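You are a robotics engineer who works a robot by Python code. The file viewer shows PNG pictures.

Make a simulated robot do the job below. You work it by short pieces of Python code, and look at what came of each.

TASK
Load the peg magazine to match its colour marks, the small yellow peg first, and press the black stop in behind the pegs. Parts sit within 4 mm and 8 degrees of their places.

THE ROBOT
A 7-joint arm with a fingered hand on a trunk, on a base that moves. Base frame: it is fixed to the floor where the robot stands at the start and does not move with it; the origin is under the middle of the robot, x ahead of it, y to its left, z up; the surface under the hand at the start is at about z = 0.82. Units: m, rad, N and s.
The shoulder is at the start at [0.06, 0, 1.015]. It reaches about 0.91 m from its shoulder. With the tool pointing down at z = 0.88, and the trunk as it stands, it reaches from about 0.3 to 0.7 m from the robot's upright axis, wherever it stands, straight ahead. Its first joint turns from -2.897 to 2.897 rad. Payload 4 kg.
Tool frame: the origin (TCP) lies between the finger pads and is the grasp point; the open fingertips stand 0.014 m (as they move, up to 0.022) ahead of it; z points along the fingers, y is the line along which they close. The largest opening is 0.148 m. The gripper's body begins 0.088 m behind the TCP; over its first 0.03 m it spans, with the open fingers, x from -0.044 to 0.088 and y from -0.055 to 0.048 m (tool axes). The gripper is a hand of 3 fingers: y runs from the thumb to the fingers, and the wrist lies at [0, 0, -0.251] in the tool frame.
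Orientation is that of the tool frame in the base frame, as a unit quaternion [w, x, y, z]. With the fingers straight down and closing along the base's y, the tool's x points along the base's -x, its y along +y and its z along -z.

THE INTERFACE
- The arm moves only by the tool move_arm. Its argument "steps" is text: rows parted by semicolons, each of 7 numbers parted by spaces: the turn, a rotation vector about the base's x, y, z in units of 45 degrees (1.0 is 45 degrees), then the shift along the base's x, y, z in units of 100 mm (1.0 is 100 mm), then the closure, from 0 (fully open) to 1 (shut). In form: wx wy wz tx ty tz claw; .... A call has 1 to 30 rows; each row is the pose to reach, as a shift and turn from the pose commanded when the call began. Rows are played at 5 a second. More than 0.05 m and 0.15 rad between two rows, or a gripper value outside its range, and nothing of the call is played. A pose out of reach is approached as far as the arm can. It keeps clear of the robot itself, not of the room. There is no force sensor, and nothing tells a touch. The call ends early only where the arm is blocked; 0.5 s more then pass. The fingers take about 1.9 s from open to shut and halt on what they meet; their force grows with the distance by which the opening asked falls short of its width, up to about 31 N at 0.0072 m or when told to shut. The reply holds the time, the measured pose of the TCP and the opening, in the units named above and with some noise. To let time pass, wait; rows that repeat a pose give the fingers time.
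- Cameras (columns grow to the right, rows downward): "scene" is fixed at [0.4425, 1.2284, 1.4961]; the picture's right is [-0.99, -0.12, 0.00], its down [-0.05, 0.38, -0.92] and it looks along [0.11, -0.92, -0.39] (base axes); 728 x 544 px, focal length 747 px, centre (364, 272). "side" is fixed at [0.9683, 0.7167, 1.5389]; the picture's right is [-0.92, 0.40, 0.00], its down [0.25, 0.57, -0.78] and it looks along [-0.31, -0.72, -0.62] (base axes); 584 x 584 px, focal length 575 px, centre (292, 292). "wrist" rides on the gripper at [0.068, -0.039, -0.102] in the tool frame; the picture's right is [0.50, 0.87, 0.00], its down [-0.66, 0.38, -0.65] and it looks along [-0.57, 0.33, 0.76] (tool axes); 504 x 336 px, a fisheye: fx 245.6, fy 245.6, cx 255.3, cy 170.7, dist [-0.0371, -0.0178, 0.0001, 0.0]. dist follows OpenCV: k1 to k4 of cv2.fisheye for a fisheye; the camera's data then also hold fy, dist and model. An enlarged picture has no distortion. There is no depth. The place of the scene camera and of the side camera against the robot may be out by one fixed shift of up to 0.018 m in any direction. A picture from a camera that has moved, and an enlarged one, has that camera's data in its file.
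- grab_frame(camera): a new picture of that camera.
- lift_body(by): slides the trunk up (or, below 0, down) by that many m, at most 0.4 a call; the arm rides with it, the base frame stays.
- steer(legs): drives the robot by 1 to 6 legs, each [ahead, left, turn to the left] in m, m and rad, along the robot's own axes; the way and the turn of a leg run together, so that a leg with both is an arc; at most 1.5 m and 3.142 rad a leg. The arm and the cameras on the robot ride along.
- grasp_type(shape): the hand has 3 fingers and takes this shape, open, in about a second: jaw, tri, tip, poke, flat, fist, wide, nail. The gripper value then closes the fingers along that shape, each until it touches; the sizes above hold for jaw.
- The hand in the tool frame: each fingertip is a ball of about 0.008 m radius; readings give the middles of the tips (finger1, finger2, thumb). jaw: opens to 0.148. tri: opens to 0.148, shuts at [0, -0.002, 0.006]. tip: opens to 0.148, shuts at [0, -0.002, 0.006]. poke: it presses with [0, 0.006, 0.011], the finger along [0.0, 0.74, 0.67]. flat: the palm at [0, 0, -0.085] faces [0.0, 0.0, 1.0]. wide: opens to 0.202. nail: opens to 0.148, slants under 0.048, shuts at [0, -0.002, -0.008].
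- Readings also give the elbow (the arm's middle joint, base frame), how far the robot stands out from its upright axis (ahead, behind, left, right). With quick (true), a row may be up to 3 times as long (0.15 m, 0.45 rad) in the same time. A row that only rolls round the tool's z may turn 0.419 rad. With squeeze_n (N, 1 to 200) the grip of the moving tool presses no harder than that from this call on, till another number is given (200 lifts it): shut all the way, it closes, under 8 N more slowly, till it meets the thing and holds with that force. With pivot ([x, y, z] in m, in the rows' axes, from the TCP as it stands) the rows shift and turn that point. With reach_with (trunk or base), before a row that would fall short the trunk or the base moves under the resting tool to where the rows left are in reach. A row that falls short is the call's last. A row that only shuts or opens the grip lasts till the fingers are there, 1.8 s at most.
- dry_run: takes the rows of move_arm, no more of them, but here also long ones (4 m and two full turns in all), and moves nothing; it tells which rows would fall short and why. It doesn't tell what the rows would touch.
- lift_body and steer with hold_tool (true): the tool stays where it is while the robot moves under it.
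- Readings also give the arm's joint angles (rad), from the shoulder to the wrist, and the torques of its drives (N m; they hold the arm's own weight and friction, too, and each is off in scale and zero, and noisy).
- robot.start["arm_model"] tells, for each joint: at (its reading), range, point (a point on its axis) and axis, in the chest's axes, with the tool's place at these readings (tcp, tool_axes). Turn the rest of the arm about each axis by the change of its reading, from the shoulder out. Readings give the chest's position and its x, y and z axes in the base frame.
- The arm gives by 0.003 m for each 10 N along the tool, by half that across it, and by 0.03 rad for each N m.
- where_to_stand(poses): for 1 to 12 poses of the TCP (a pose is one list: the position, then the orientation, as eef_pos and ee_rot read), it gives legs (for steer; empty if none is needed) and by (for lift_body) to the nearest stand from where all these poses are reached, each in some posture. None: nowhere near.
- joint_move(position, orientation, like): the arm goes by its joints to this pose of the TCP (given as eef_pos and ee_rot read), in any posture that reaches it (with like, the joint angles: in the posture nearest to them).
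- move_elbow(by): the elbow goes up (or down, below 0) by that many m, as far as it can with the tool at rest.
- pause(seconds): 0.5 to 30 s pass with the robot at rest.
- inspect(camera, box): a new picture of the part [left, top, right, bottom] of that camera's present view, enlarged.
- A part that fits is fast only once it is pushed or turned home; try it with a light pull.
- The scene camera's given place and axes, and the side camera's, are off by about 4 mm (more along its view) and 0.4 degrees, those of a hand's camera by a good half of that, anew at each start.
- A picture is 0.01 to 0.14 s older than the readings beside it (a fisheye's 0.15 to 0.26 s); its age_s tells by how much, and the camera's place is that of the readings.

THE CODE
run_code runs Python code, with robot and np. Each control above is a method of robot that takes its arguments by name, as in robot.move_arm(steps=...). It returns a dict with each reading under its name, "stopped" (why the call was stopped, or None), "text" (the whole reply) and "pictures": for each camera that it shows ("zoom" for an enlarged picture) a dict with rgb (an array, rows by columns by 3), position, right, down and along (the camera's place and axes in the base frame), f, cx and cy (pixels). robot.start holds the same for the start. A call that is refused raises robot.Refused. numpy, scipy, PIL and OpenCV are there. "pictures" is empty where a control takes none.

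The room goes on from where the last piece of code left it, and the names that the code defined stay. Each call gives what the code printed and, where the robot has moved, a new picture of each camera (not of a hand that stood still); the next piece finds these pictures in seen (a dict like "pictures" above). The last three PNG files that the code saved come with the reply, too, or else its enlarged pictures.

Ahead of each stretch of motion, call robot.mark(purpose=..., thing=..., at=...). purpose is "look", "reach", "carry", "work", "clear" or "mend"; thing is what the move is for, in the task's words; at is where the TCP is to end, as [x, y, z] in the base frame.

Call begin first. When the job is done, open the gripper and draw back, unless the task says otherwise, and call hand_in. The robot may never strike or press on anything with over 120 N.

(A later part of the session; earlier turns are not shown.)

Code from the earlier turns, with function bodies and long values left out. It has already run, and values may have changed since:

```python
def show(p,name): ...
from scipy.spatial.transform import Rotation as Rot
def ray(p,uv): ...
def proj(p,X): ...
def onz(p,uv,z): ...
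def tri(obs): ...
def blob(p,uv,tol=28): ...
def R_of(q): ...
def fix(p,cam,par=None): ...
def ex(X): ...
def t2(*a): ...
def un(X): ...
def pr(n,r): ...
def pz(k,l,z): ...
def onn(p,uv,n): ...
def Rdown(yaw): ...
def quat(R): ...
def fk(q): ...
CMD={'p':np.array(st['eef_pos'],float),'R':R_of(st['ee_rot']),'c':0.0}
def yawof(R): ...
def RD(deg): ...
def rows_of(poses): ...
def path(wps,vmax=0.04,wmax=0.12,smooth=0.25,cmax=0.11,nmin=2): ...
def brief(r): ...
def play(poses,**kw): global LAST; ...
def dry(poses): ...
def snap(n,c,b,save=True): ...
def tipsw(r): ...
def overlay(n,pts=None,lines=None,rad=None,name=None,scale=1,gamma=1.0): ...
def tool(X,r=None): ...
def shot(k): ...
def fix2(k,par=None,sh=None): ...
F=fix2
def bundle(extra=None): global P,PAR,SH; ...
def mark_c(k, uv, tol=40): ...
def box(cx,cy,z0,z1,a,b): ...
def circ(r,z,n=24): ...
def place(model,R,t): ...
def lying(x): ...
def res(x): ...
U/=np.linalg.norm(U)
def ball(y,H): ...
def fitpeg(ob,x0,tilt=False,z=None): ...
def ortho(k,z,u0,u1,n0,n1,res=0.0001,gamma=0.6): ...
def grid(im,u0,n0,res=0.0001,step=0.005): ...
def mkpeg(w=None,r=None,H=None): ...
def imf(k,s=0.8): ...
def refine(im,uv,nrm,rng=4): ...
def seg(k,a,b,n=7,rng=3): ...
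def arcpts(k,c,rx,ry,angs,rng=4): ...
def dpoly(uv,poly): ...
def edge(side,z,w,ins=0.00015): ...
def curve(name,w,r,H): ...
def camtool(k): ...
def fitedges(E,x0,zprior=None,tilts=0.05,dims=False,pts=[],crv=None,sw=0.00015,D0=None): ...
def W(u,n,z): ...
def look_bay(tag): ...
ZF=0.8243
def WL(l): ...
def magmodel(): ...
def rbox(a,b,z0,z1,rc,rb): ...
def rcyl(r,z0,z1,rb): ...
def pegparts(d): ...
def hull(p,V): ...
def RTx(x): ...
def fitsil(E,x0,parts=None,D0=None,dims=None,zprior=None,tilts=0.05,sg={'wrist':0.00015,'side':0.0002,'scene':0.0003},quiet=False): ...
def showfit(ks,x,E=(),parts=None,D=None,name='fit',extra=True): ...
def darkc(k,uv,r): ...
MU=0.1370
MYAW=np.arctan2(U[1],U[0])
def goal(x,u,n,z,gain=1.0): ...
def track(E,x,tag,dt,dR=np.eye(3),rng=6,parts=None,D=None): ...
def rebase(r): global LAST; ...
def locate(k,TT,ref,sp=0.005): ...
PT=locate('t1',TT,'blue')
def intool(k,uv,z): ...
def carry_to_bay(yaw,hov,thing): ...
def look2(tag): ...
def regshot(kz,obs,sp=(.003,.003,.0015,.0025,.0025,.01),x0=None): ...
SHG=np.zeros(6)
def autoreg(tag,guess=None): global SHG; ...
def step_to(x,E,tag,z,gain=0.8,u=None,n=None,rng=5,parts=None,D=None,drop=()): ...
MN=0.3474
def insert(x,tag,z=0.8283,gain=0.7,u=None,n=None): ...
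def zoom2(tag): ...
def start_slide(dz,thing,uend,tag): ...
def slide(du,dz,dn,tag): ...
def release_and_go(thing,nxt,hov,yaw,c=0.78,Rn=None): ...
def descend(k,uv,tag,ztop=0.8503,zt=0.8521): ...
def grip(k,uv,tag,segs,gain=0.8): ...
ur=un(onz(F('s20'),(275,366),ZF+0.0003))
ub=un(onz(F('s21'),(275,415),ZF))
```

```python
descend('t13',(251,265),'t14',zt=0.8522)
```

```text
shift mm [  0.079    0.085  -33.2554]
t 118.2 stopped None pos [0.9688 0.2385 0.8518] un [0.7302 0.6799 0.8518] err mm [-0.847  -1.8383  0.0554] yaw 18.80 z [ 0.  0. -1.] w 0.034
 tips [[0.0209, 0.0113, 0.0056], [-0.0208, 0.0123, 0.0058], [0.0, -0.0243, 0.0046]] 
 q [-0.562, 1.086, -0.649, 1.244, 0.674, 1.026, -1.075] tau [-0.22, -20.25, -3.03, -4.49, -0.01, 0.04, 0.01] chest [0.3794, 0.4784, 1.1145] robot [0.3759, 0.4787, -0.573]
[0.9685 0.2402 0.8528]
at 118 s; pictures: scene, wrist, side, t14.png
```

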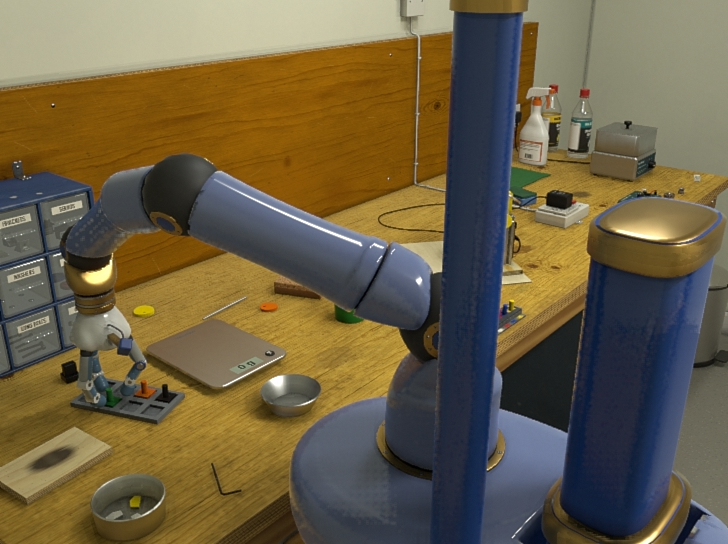

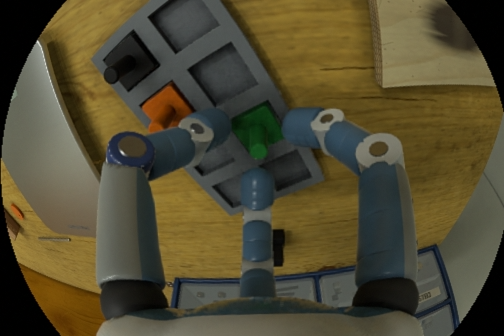

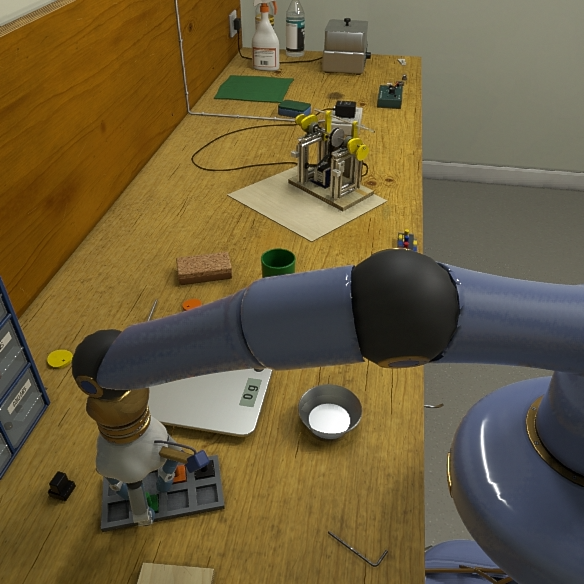

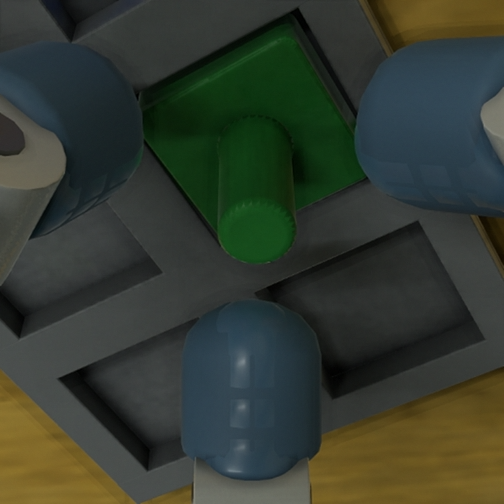

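```python
yg=grip('t14',(257,230),'t15',[((150,149),(210,229)),((303,207),(360,182))],gain=0.5)
snap('tc15','scene',[75,365,145,425])
```

```text
un mm [731.8995 678.1455 821.1392] yaw-mag 20.65 tilt about u,n [-0.0158 -0.0383] dims [] rms 1.20
  res [('t14', 's', 0.13, 0.14), ('t14', 'b', -0.15, 0.17), ('t14', 'b', -0.01, 0.09)]
peg yaw 77.43936117822531 bottom below tcp 0.031676250248778515 stem in tool [ 0.0021 -0.0006  0.0006]
t 120.7 stopped None pos [0.9688 0.2407 0.8517] un [0.732  0.6787 0.8517] err mm [-0.164  -0.4785 -0.0442] yaw 18.96 z [ 0.  0. -1.] w 0.0086
 tips [[0.0093, 0.005, 0.0055], [-0.009, 0.0055, 0.0063], [-0.0006, -0.0122, 0.0053]] 
 q [-0.564, 1.082, -0.649, 1.251, 0.675, 1.023, -1.077] tau [-0.2, -19.97, -3.14, -4.66, -0.07, 0.12, 0.01] chest [0.3793, 0.4785, 1.1145] robot [0.3759, 0.4787, -0.573]
at 121 s; pictures: scene, wrist, side, t15.png, tc15.png
```

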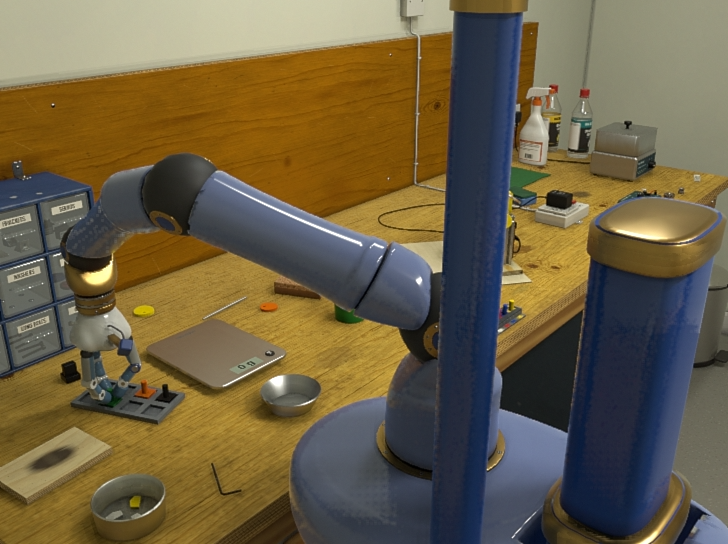

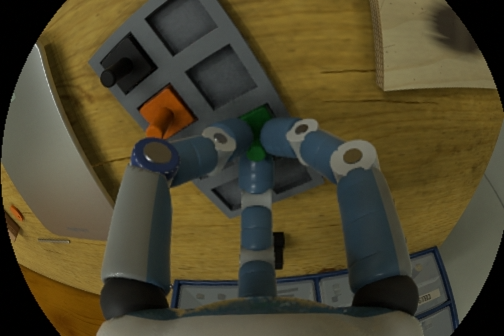

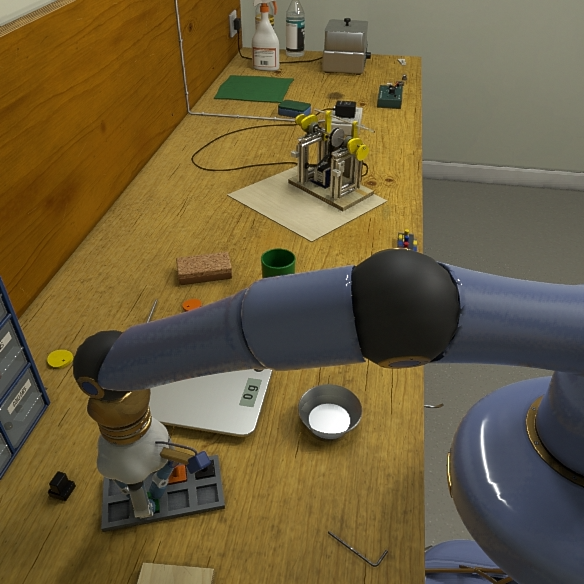

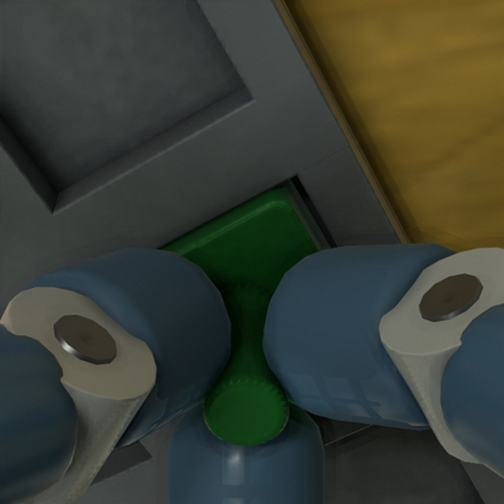

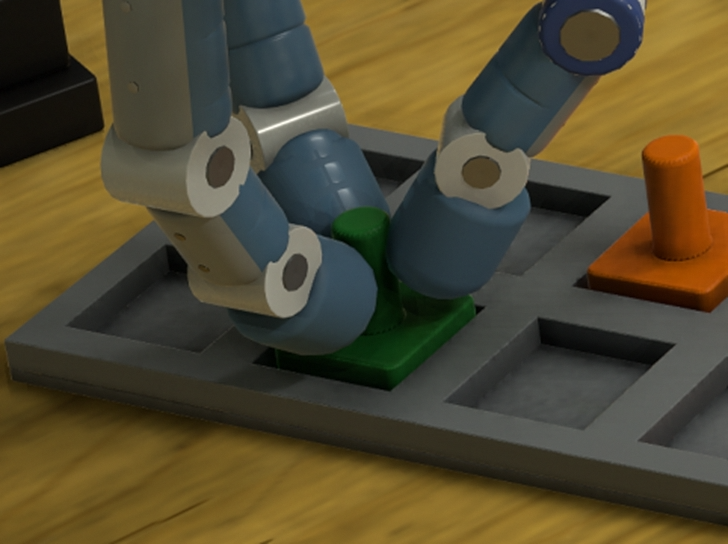

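```python
r=carry_to_bay(-3.0,W(MU+0.0015,MN+0.001,0.8675),'green peg');look2('22')
```

```text
26
t 126.1 stopped None pos [ 0.3643 -0.0762  0.8674] un [0.1358 0.3465 0.8674] err mm [-3.0502 -1.2424 -0.1   ] yaw -2.92 z [-0.0014  0.0014 -1.    ] w 0.0082
 tips [[0.0093, 0.005, 0.0055], [-0.009, 0.0055, 0.0063], [-0.0006, -0.0122, 0.0053]] 
 q [0.639, 0.963, -0.745, 1.531, 0.752, 0.953, -2.142] tau [-0.09, -18.02, -3.5, -4.05, -0.01, 0.02, -0.03] chest [0.3791, 0.4783, 1.1148] robot [0.3759, 0.4787, -0.573]
at 126 s; pictures: scene, wrist, side, a22.png, s22.png
```

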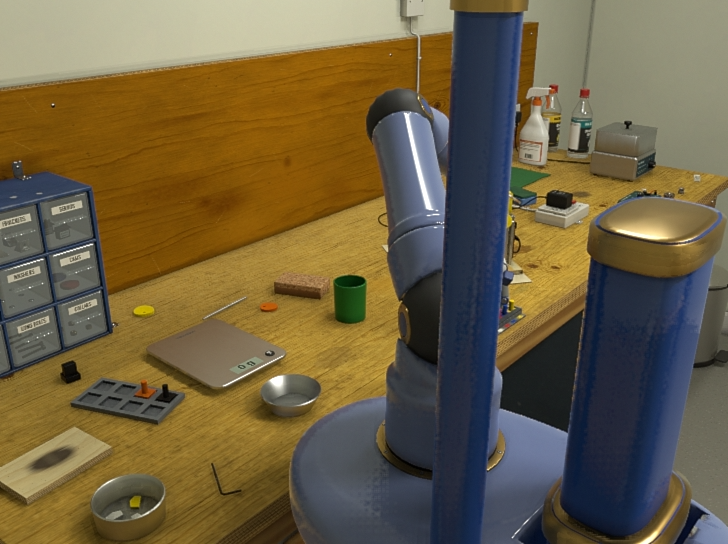

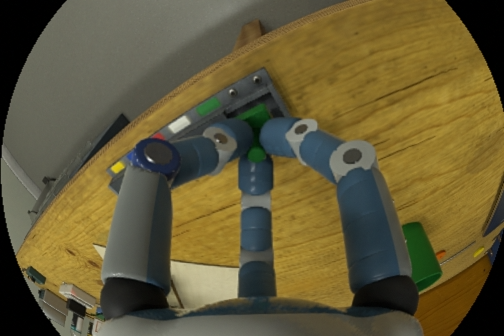

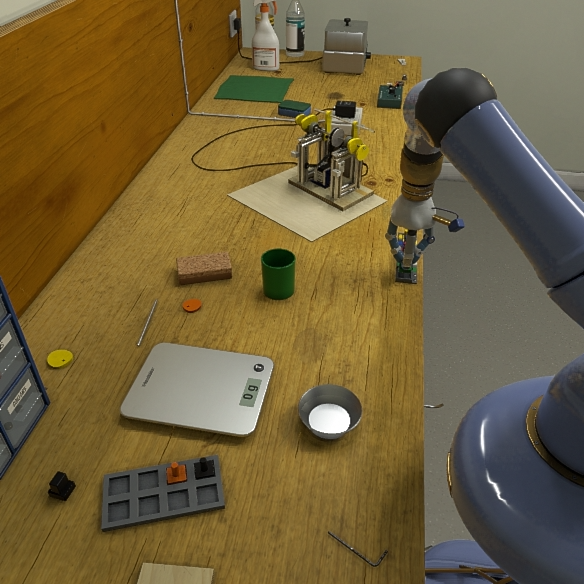

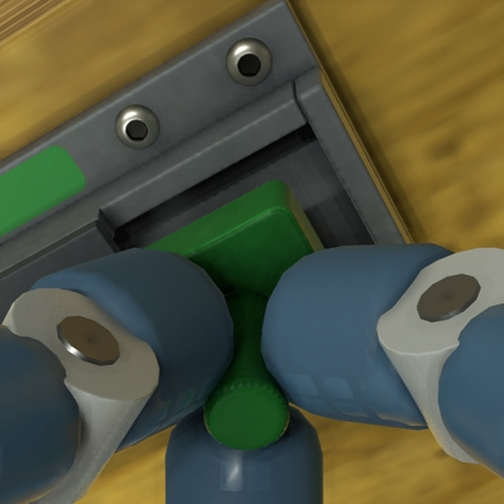

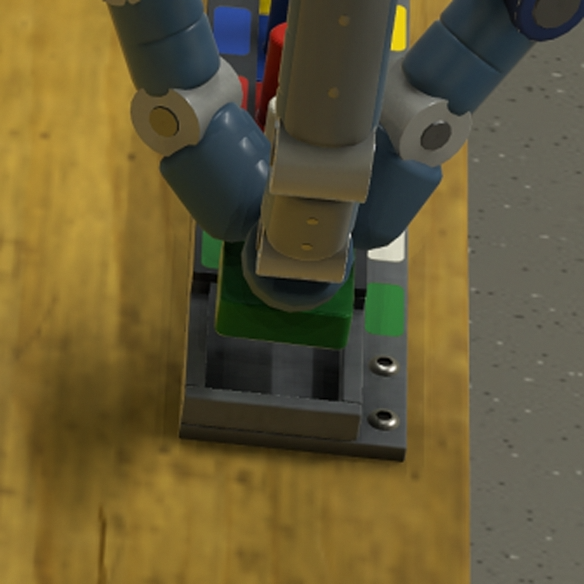

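```python
autoreg('22',[(137,129),(249,65)])
E22=[('a22','b',seg('a22',(153,245),(267,183))),('a22','b',seg('a22',(295,194),(323,245),4,2)),('a22','s',arcpts('a22',(246.5,414),43,36,range(10,180,20),2)),
('s22','b',seg('s22',(225,335),(340,348))),('s22','b',seg('s22',(221,252),(215,323),6,2)),('s22','b',seg('s22',(354,285),(350,338),5,2))]
x22=fitsil(E22,list(W(MU,MN,0.840))+[MYAW,0,0]);showfit(['a22','s22'],x22,E22);print('tcp z',camtool('a22')[0][2]+SHG[2])
```

```text
shot corr [ 0.0116 -1.9075  0.5183 -0.0226  0.0135 -2.2471] res [-0.4 -0.1  0.3  0.1]
9 [ 1.  -1.1] 0.96; 8 [ 1.2 -1.8] 0.61; 5 [ 3.7 -1.3] 0.73; shot corr [-0.1433 -1.4684  1.8697 -0.231   0.2645  0.2414] res [ 0.2 -0.7  0.4  0.1 -0.5  0.6]
un mm [135.6164 347.1024 840.8466] yaw-mag -0.38 tilt about u,n [-1.0782 -1.1973] dims [] rms 1.07
  res [('a22', 'b', 0.2, 0.01), ('a22', 'b', 0.06, 0.01), ('a22', 's', 0.03, 0.08), ('s22', 'b', -0.18, 0.05), ('s22', 'b', 0.29, 0.22), ('s22', 'b', -0.05, 0.17)]
tcp z 0.8688001222705167
at 126 s; pictures: fit.png
```

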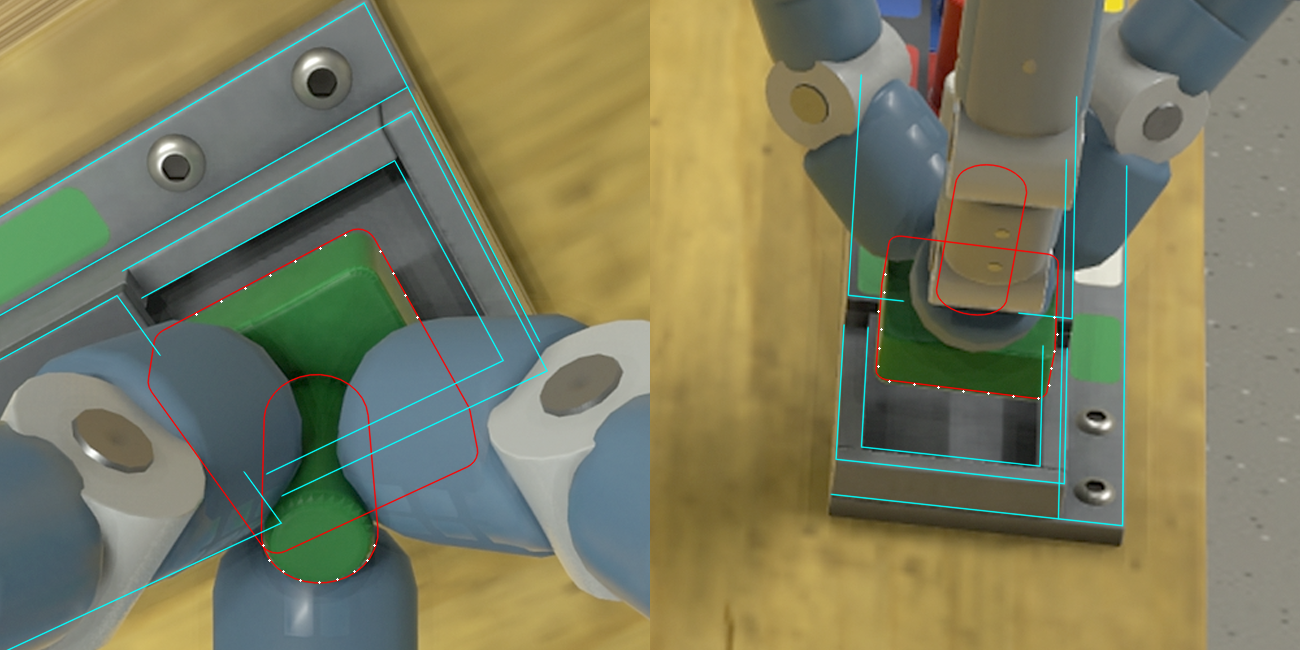

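```python
x23,E23=step_to(x22,E22,'23',0.8330,gain=0.6,rng=4,n=MN+0.0001);zoom2('23')
```

```text
move mm [ 1.056  0.689 -7.829]
t 127.3 stopped None pos [ 0.3686 -0.0763  0.8612] un [0.1381 0.3502 0.8612] err mm [ 0.0949 -1.8485  1.529 ] yaw -3.08 z [-0.0024  0.017  -0.9999] w 0.0081
 tips [[0.0088, 0.0048, 0.0047], [-0.0098, 0.0049, 0.0065], [-0.0006, -0.0122, 0.0053]] 
 q [0.641, 0.984, -0.738, 1.515, 0.747, 0.962, -2.128] tau [0.45, -17.66, -3.89, -4.34, -0.12, 0.19, 0.06] chest [0.3792, 0.4782, 1.1148] robot [0.3759, 0.4787, -0.573]
shot corr [ 0.2229  0.2029 -0.222   0.0344 -0.0452 -1.559 ] res [ 0.  -0.2 -0.   0.2]
9 [ 0.8 -0.8] 0.97; 8 [1.1 1. ] 0.76; 5 [ 3. -1.] 0.73; shot corr [ 0.0515  0.1285  0.1596  0.2189 -0.1752 -7.5674] res [ 0.5 -0.4 -0.1 -0.4 -0.3  1.9 -0.  -1.2]
un mm [136.6738 347.8312 832.1889] yaw-mag -1.16 tilt about u,n [ 0.9764 -0.942 ] dims [] rms 1.14
  res [('a23', 'b', 0.07, 0.14), ('a23', 'b', 0.06, 0.27), ('a23', 's', 0.0, 0.08), ('s23', 'b', -0.11, 0.08), ('s23', 'b', -0.06, 0.29), ('s23', 'b', -0.27, 0.13)]
at 127 s; pictures: scene, wrist, side, s23.png, fit.png, z.png
```

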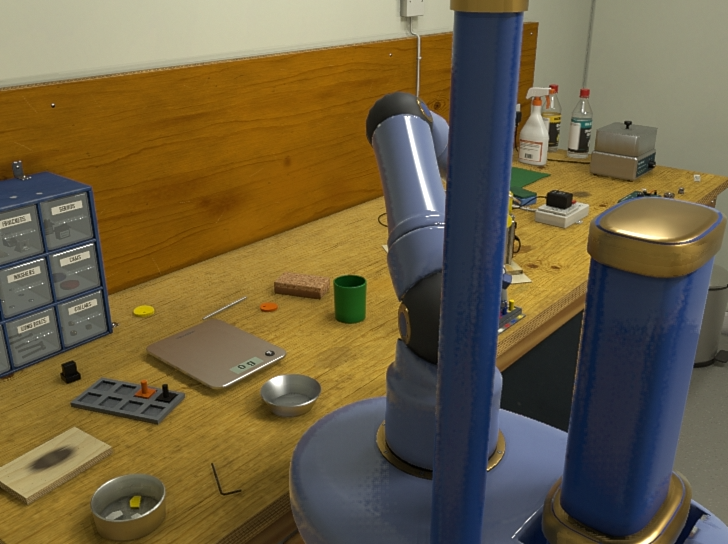

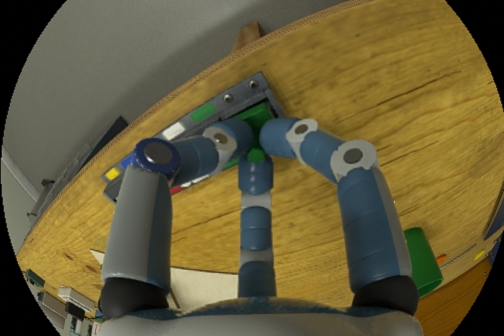

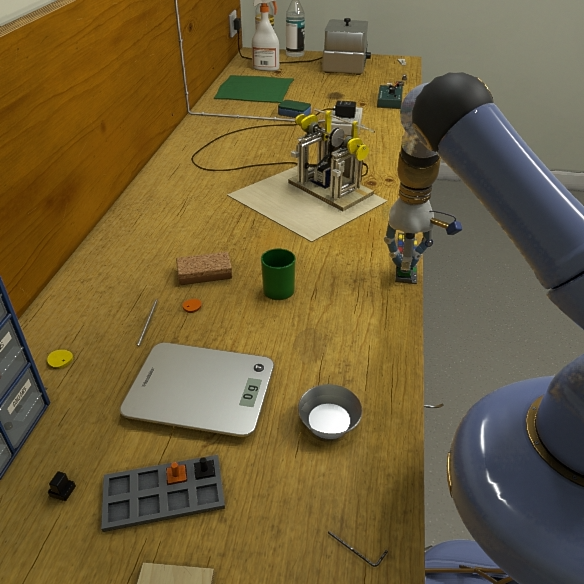

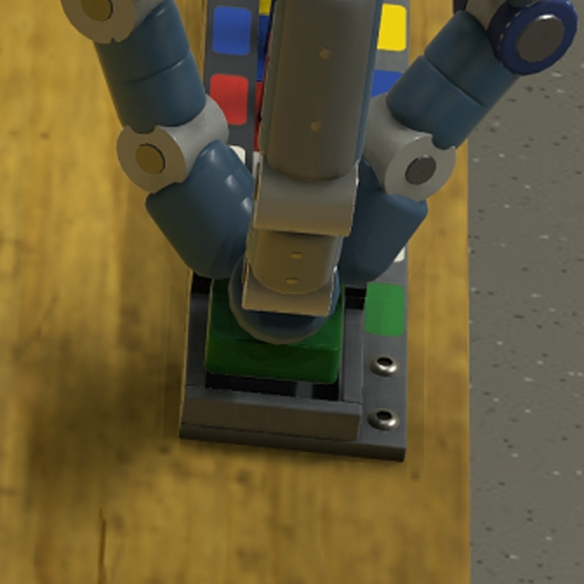

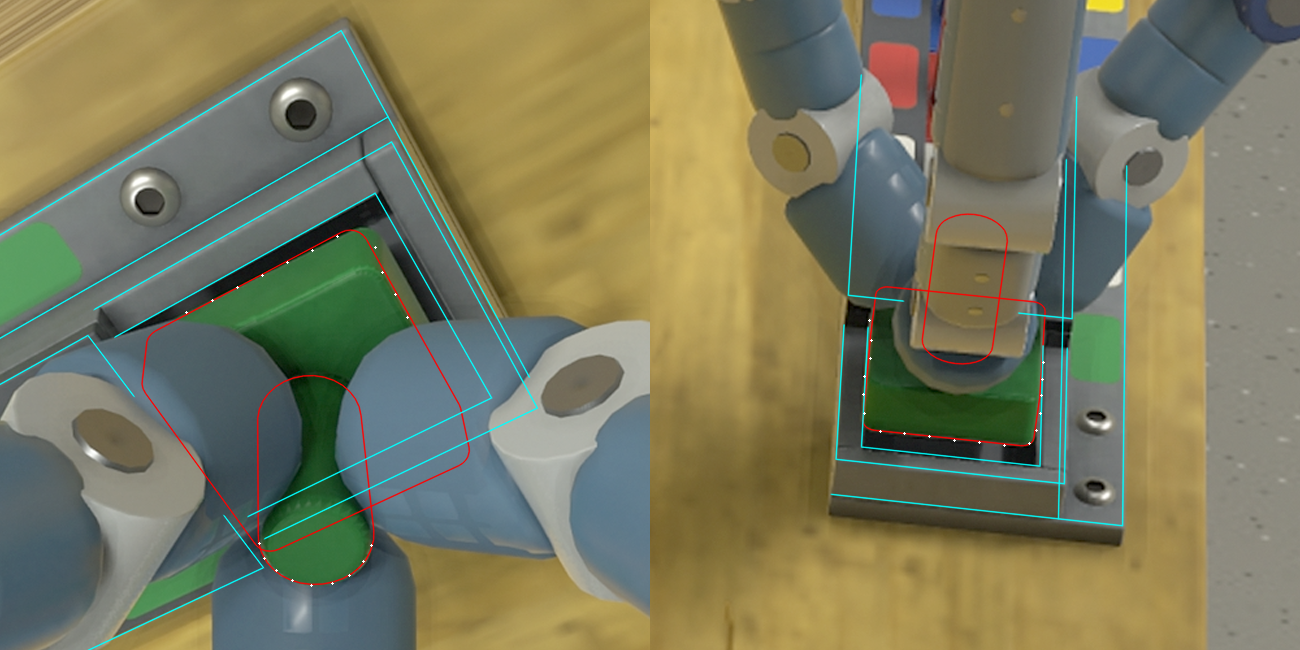

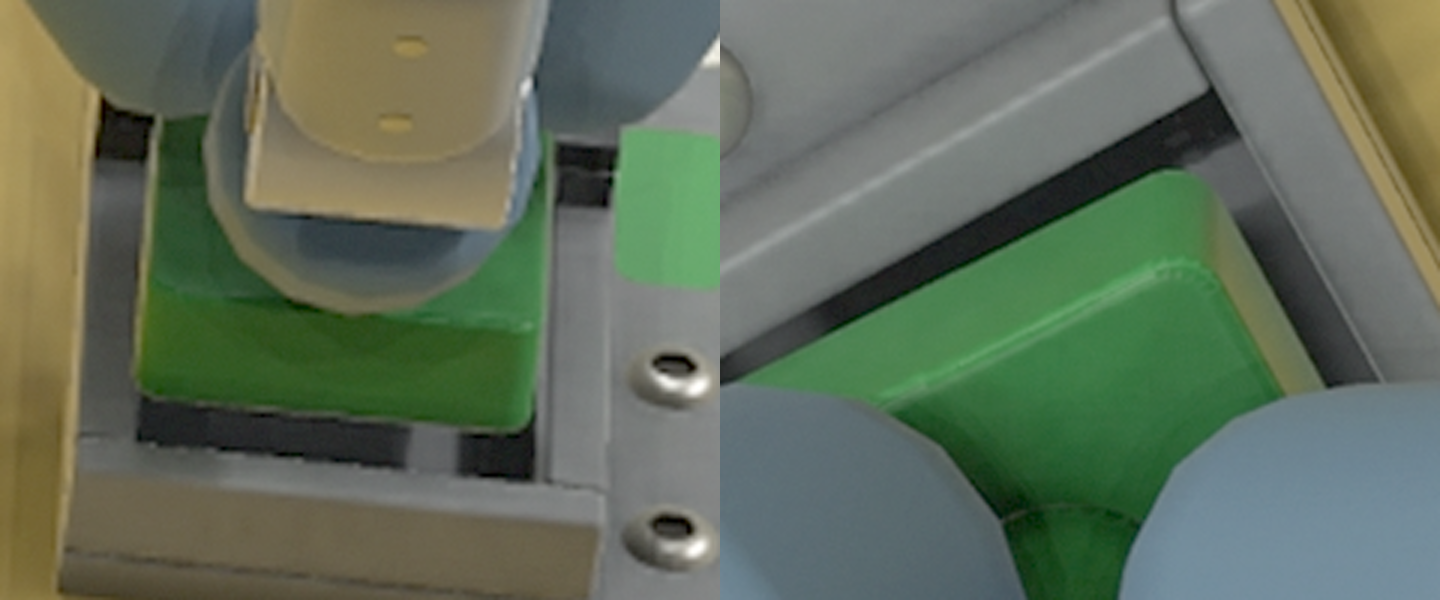

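```python
E23[1]=('a23','b',seg('a23',(296,189),(327,241),4,2))
x23=fitsil(E23,x23)
insert(x23,'24',gain=0.5,n=MN-0.0003)
```

```text
un mm [138.4313 347.8438 832.5453] yaw-mag -0.69 tilt about u,n [0.5336 2.5532] dims [] rms 0.77
  res [('a23', 'b', -0.03, 0.05), ('a23', 'b', -0.0, 0.02), ('a23', 's', 0.02, 0.08), ('s23', 'b', 0.04, 0.11), ('s23', 'b', -0.09, 0.3), ('s23', 'b', -0.07, 0.11)]
move mm [-0.8209 -0.8823 -4.2715]
t 128.8 stopped None pos [ 0.3662 -0.0752  0.8559] un [0.1377 0.3476 0.8559] err mm [-1.1173 -0.545   0.5005] yaw -2.43 z [-0.0115 -0.0082 -0.9999] w 0.0091
 tips [[0.0091, 0.0059, 0.005], [-0.0098, 0.0049, 0.0065], [0.0004, -0.0107, 0.0051]] 
 q [0.635, 0.976, -0.73, 1.546, 0.757, 0.911, -2.15] tau [0.56, -16.73, -3.76, -3.65, -0.28, 0.08, 0.01] chest [0.3792, 0.4783, 1.1148] robot [0.3759, 0.4787, -0.573]
at 129 s; pictures: scene, wrist, side, a24.png, s24.png, z.png
```

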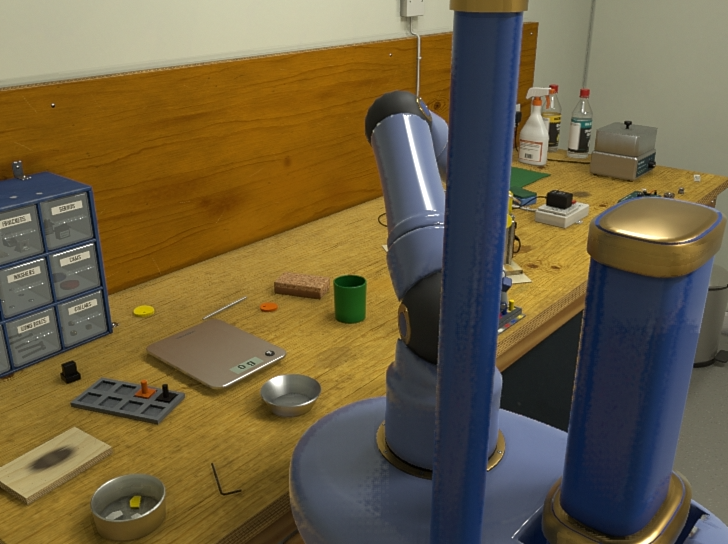

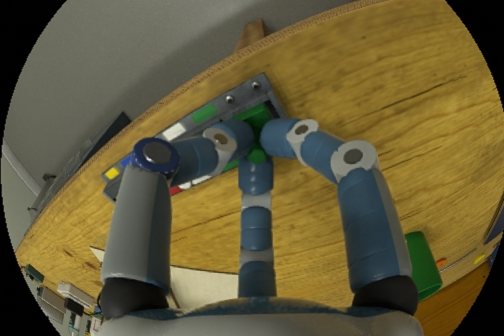

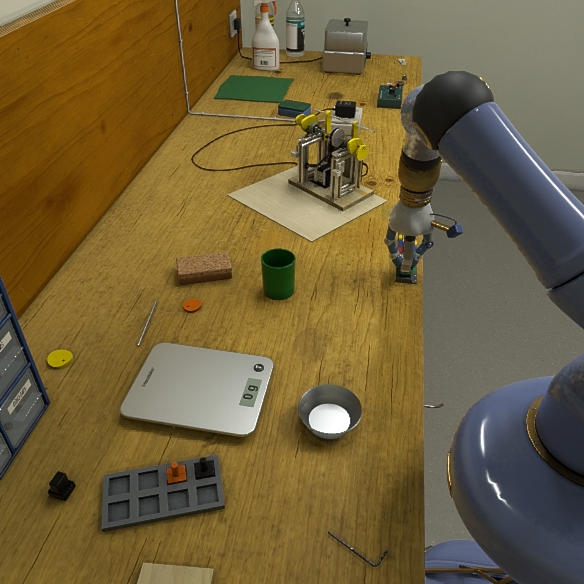

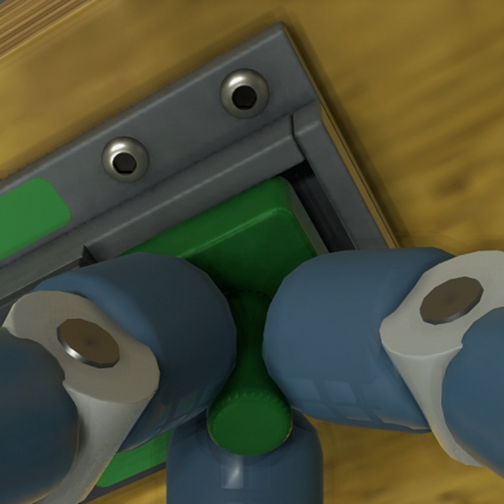

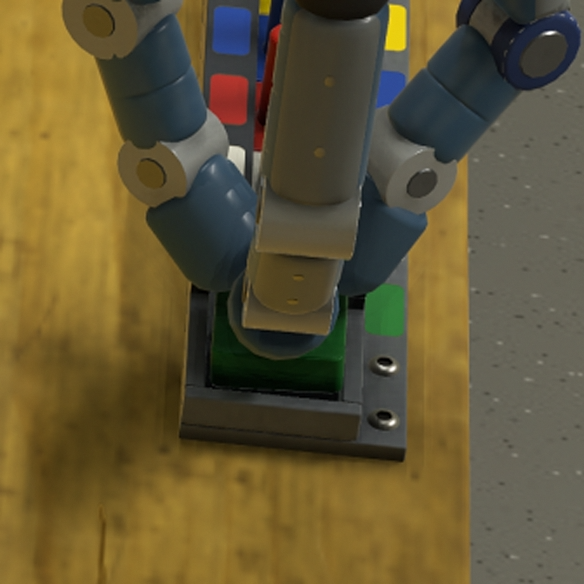

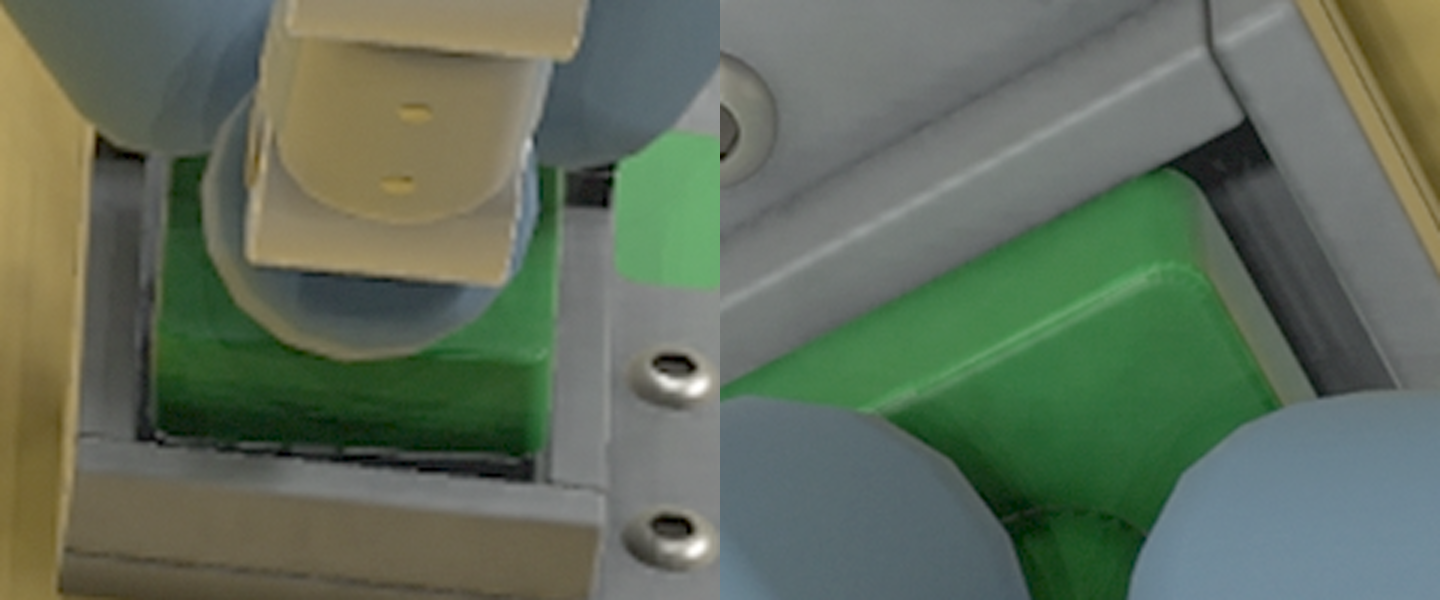

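```python
p0=CMD['p'].copy();Rg=CMD['R']
play([(p0+W(0,dn,dz),Rg,1) for dn,dz in ((0.0003,0.0007),(0.0009,0.0008),(0.0009,0.0003),(0.0009,-0.0003),(0.0009,-0.0003))]);look2('25');zoom2('25')
```

```text
t 129.9 stopped None pos [ 0.3671 -0.0751  0.8549] un [0.1382 0.3483 0.8549] err mm [-0.9702  0.0479 -0.1995] yaw -2.60 z [-0.0115 -0.0082 -0.9999] w 0.0091
 tips [[0.0091, 0.0059, 0.005], [-0.0098, 0.0049, 0.0065], [0.0004, -0.0107, 0.0051]] 
 q [0.635, 0.977, -0.728, 1.548, 0.759, 0.908, -2.149] tau [0.05, -17.6, -3.46, -4.16, -0.03, 0.04, 0.0] chest [0.3791, 0.4783, 1.1148] robot [0.3759, 0.4787, -0.573]
at 130 s; pictures: scene, wrist, side, a25.png, s25.png, z.png
```

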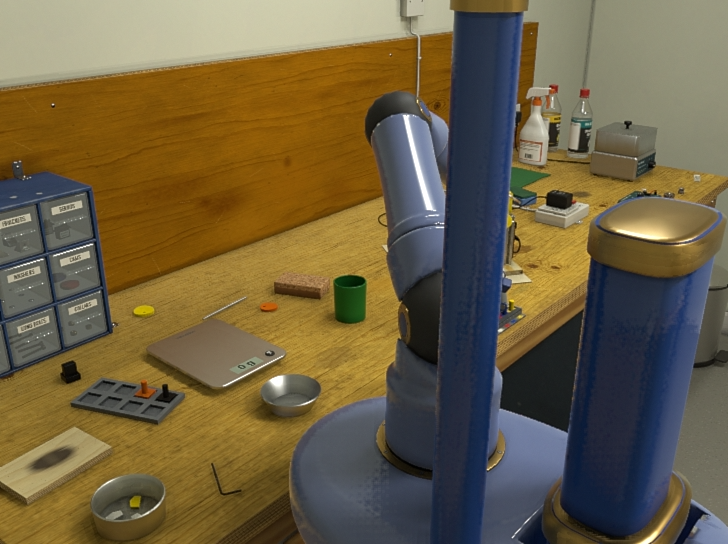

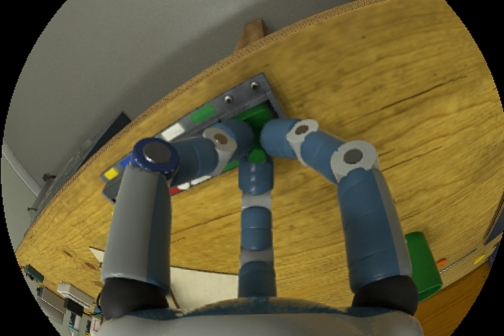

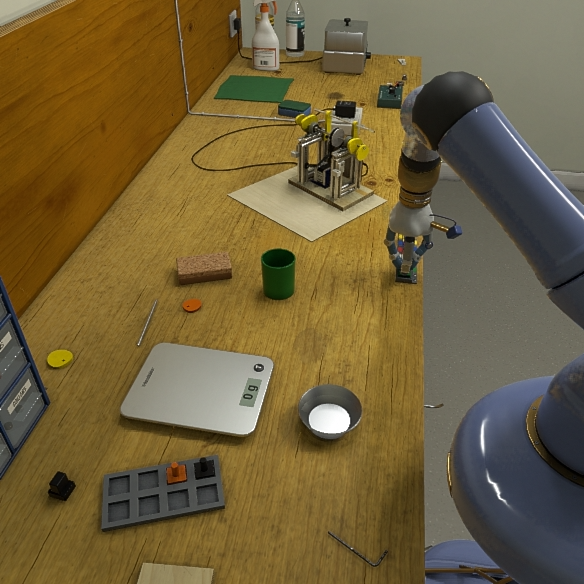

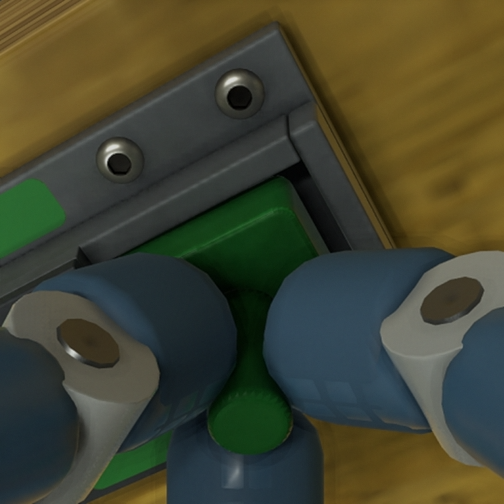

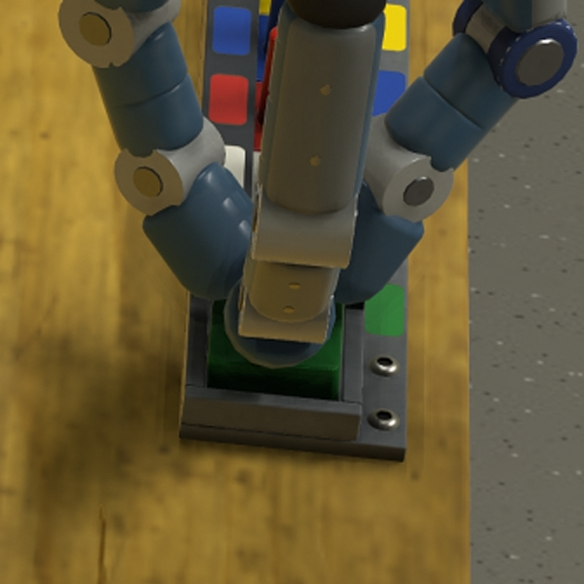

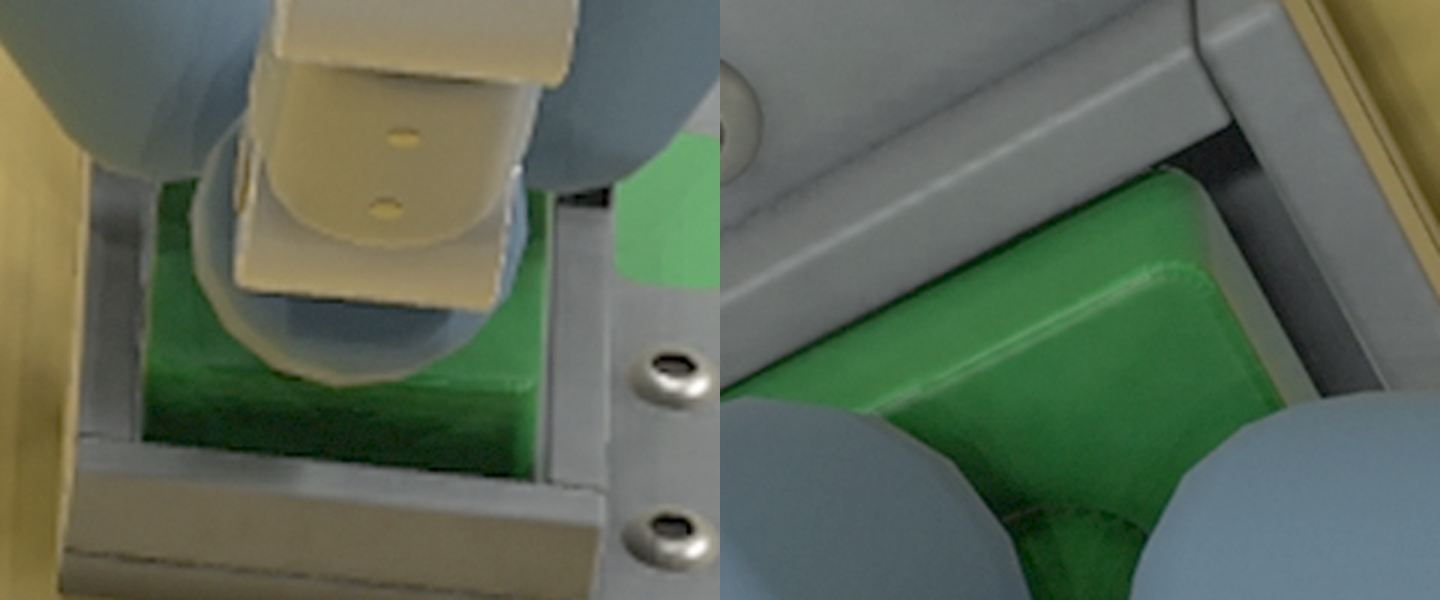

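```python
robot.mark(purpose='work',thing='green peg',at=list(W(0.111,MN,0.851)))
p0=CMD['p'].copy();R0=CMD['R'];pp=[]
for du,d,f in ((0,0.35,0.4),(0,0.7,0.8),(0.0003,1,1),(0.0012,1,1),(0.003,1,1),(0.0055,1,1),(0.008,1,1),(0.011,1,1),(0.014,1,1)):
    dR=Rot.from_rotvec(-np.radians(1.8)*f*U).as_matrix();v=np.array([0,0,0.028])
    pp.append((p0+W(-du,0,-d*0.0037)+dR@v-v,dR@R0,1))
play(pp);look2('26')
```

```text
t 132.0 stopped None pos [ 0.3599 -0.0859  0.852 ] un [0.1253 0.3482 0.852 ] err mm [0.234  0.4793 0.6143] yaw -2.67 z [ 0.0137 -0.0201 -0.9997] w 0.0094
 tips [[0.0104, 0.0049, 0.0045], [-0.009, 0.005, 0.0051], [0.0004, -0.0107, 0.0051]] 
 q [0.684, 0.993, -0.703, 1.504, 0.775, 0.918, -2.169] tau [-0.05, -18.1, -3.28, -4.11, 0.01, -0.02, -0.02] chest [0.3791, 0.4783, 1.1148] robot [0.3759, 0.4787, -0.573]
at 132 s; pictures: scene, wrist, side, a26.png, s26.png
```

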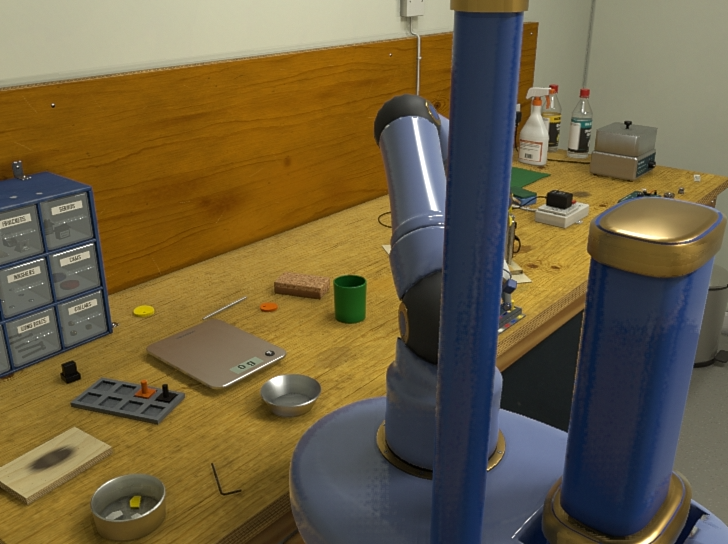

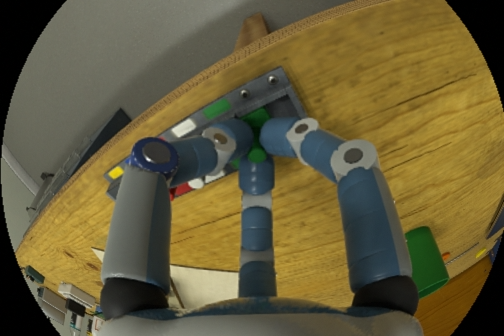

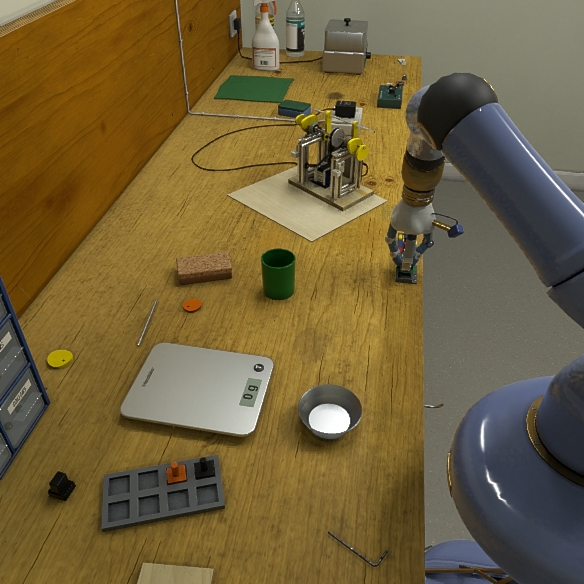

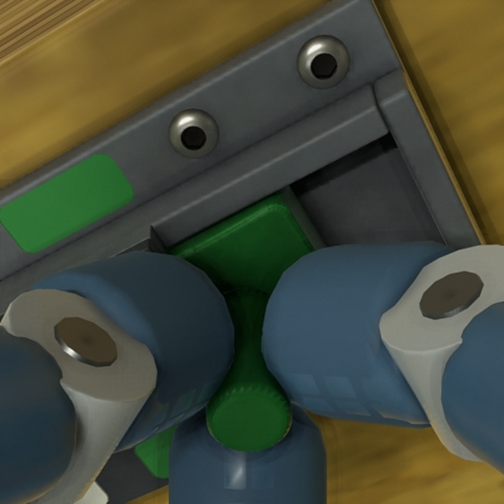

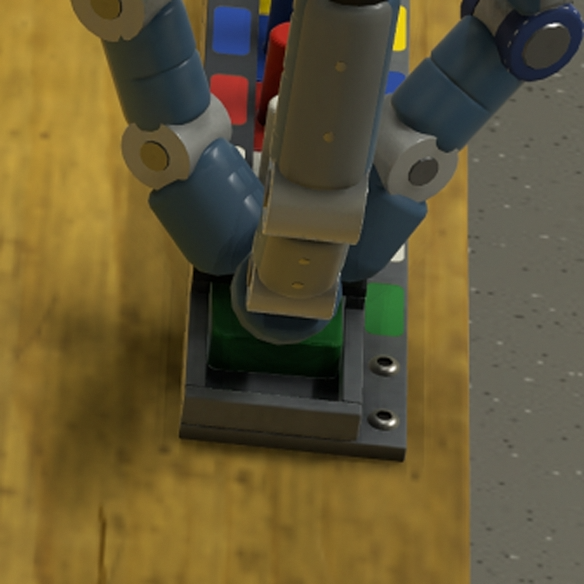

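```python
ur=un(onz(F('s26'),(275,373),ZF+0.0003));print(ur)
du=ur[0]-0.1232+0.0012;p0=CMD['p'].copy();Rg=CMD['R']
play([(p0+W(-du*f,0,0),Rg,1) for f in (0.2,0.45,0.68,0.85,0.95,1,1)]);look2('27');zoom2('27')
```

```text
[0.1373 0.3464 0.8246]
t 133.7 stopped None pos [ 0.3515 -0.0973  0.8534] un [0.1111 0.3474 0.8534] err mm [0.2198 1.8882 2.0143] yaw -2.67 z [ 0.0137 -0.0201 -0.9997] w 0.009
 tips [[0.0099, 0.0068, 0.0063], [-0.0086, 0.0058, 0.0062], [0.0004, -0.0107, 0.0051]] 
 q [0.719, 1.023, -0.7, 1.429, 0.764, 0.953, -2.155] tau [0.87, -18.66, -4.37, -5.14, 0.0, -0.77, -0.02] chest [0.3793, 0.4787, 1.1148] robot [0.376, 0.4787, -0.573]
at 134 s; pictures: scene, wrist, side, a27.png, s27.png, z.png
```

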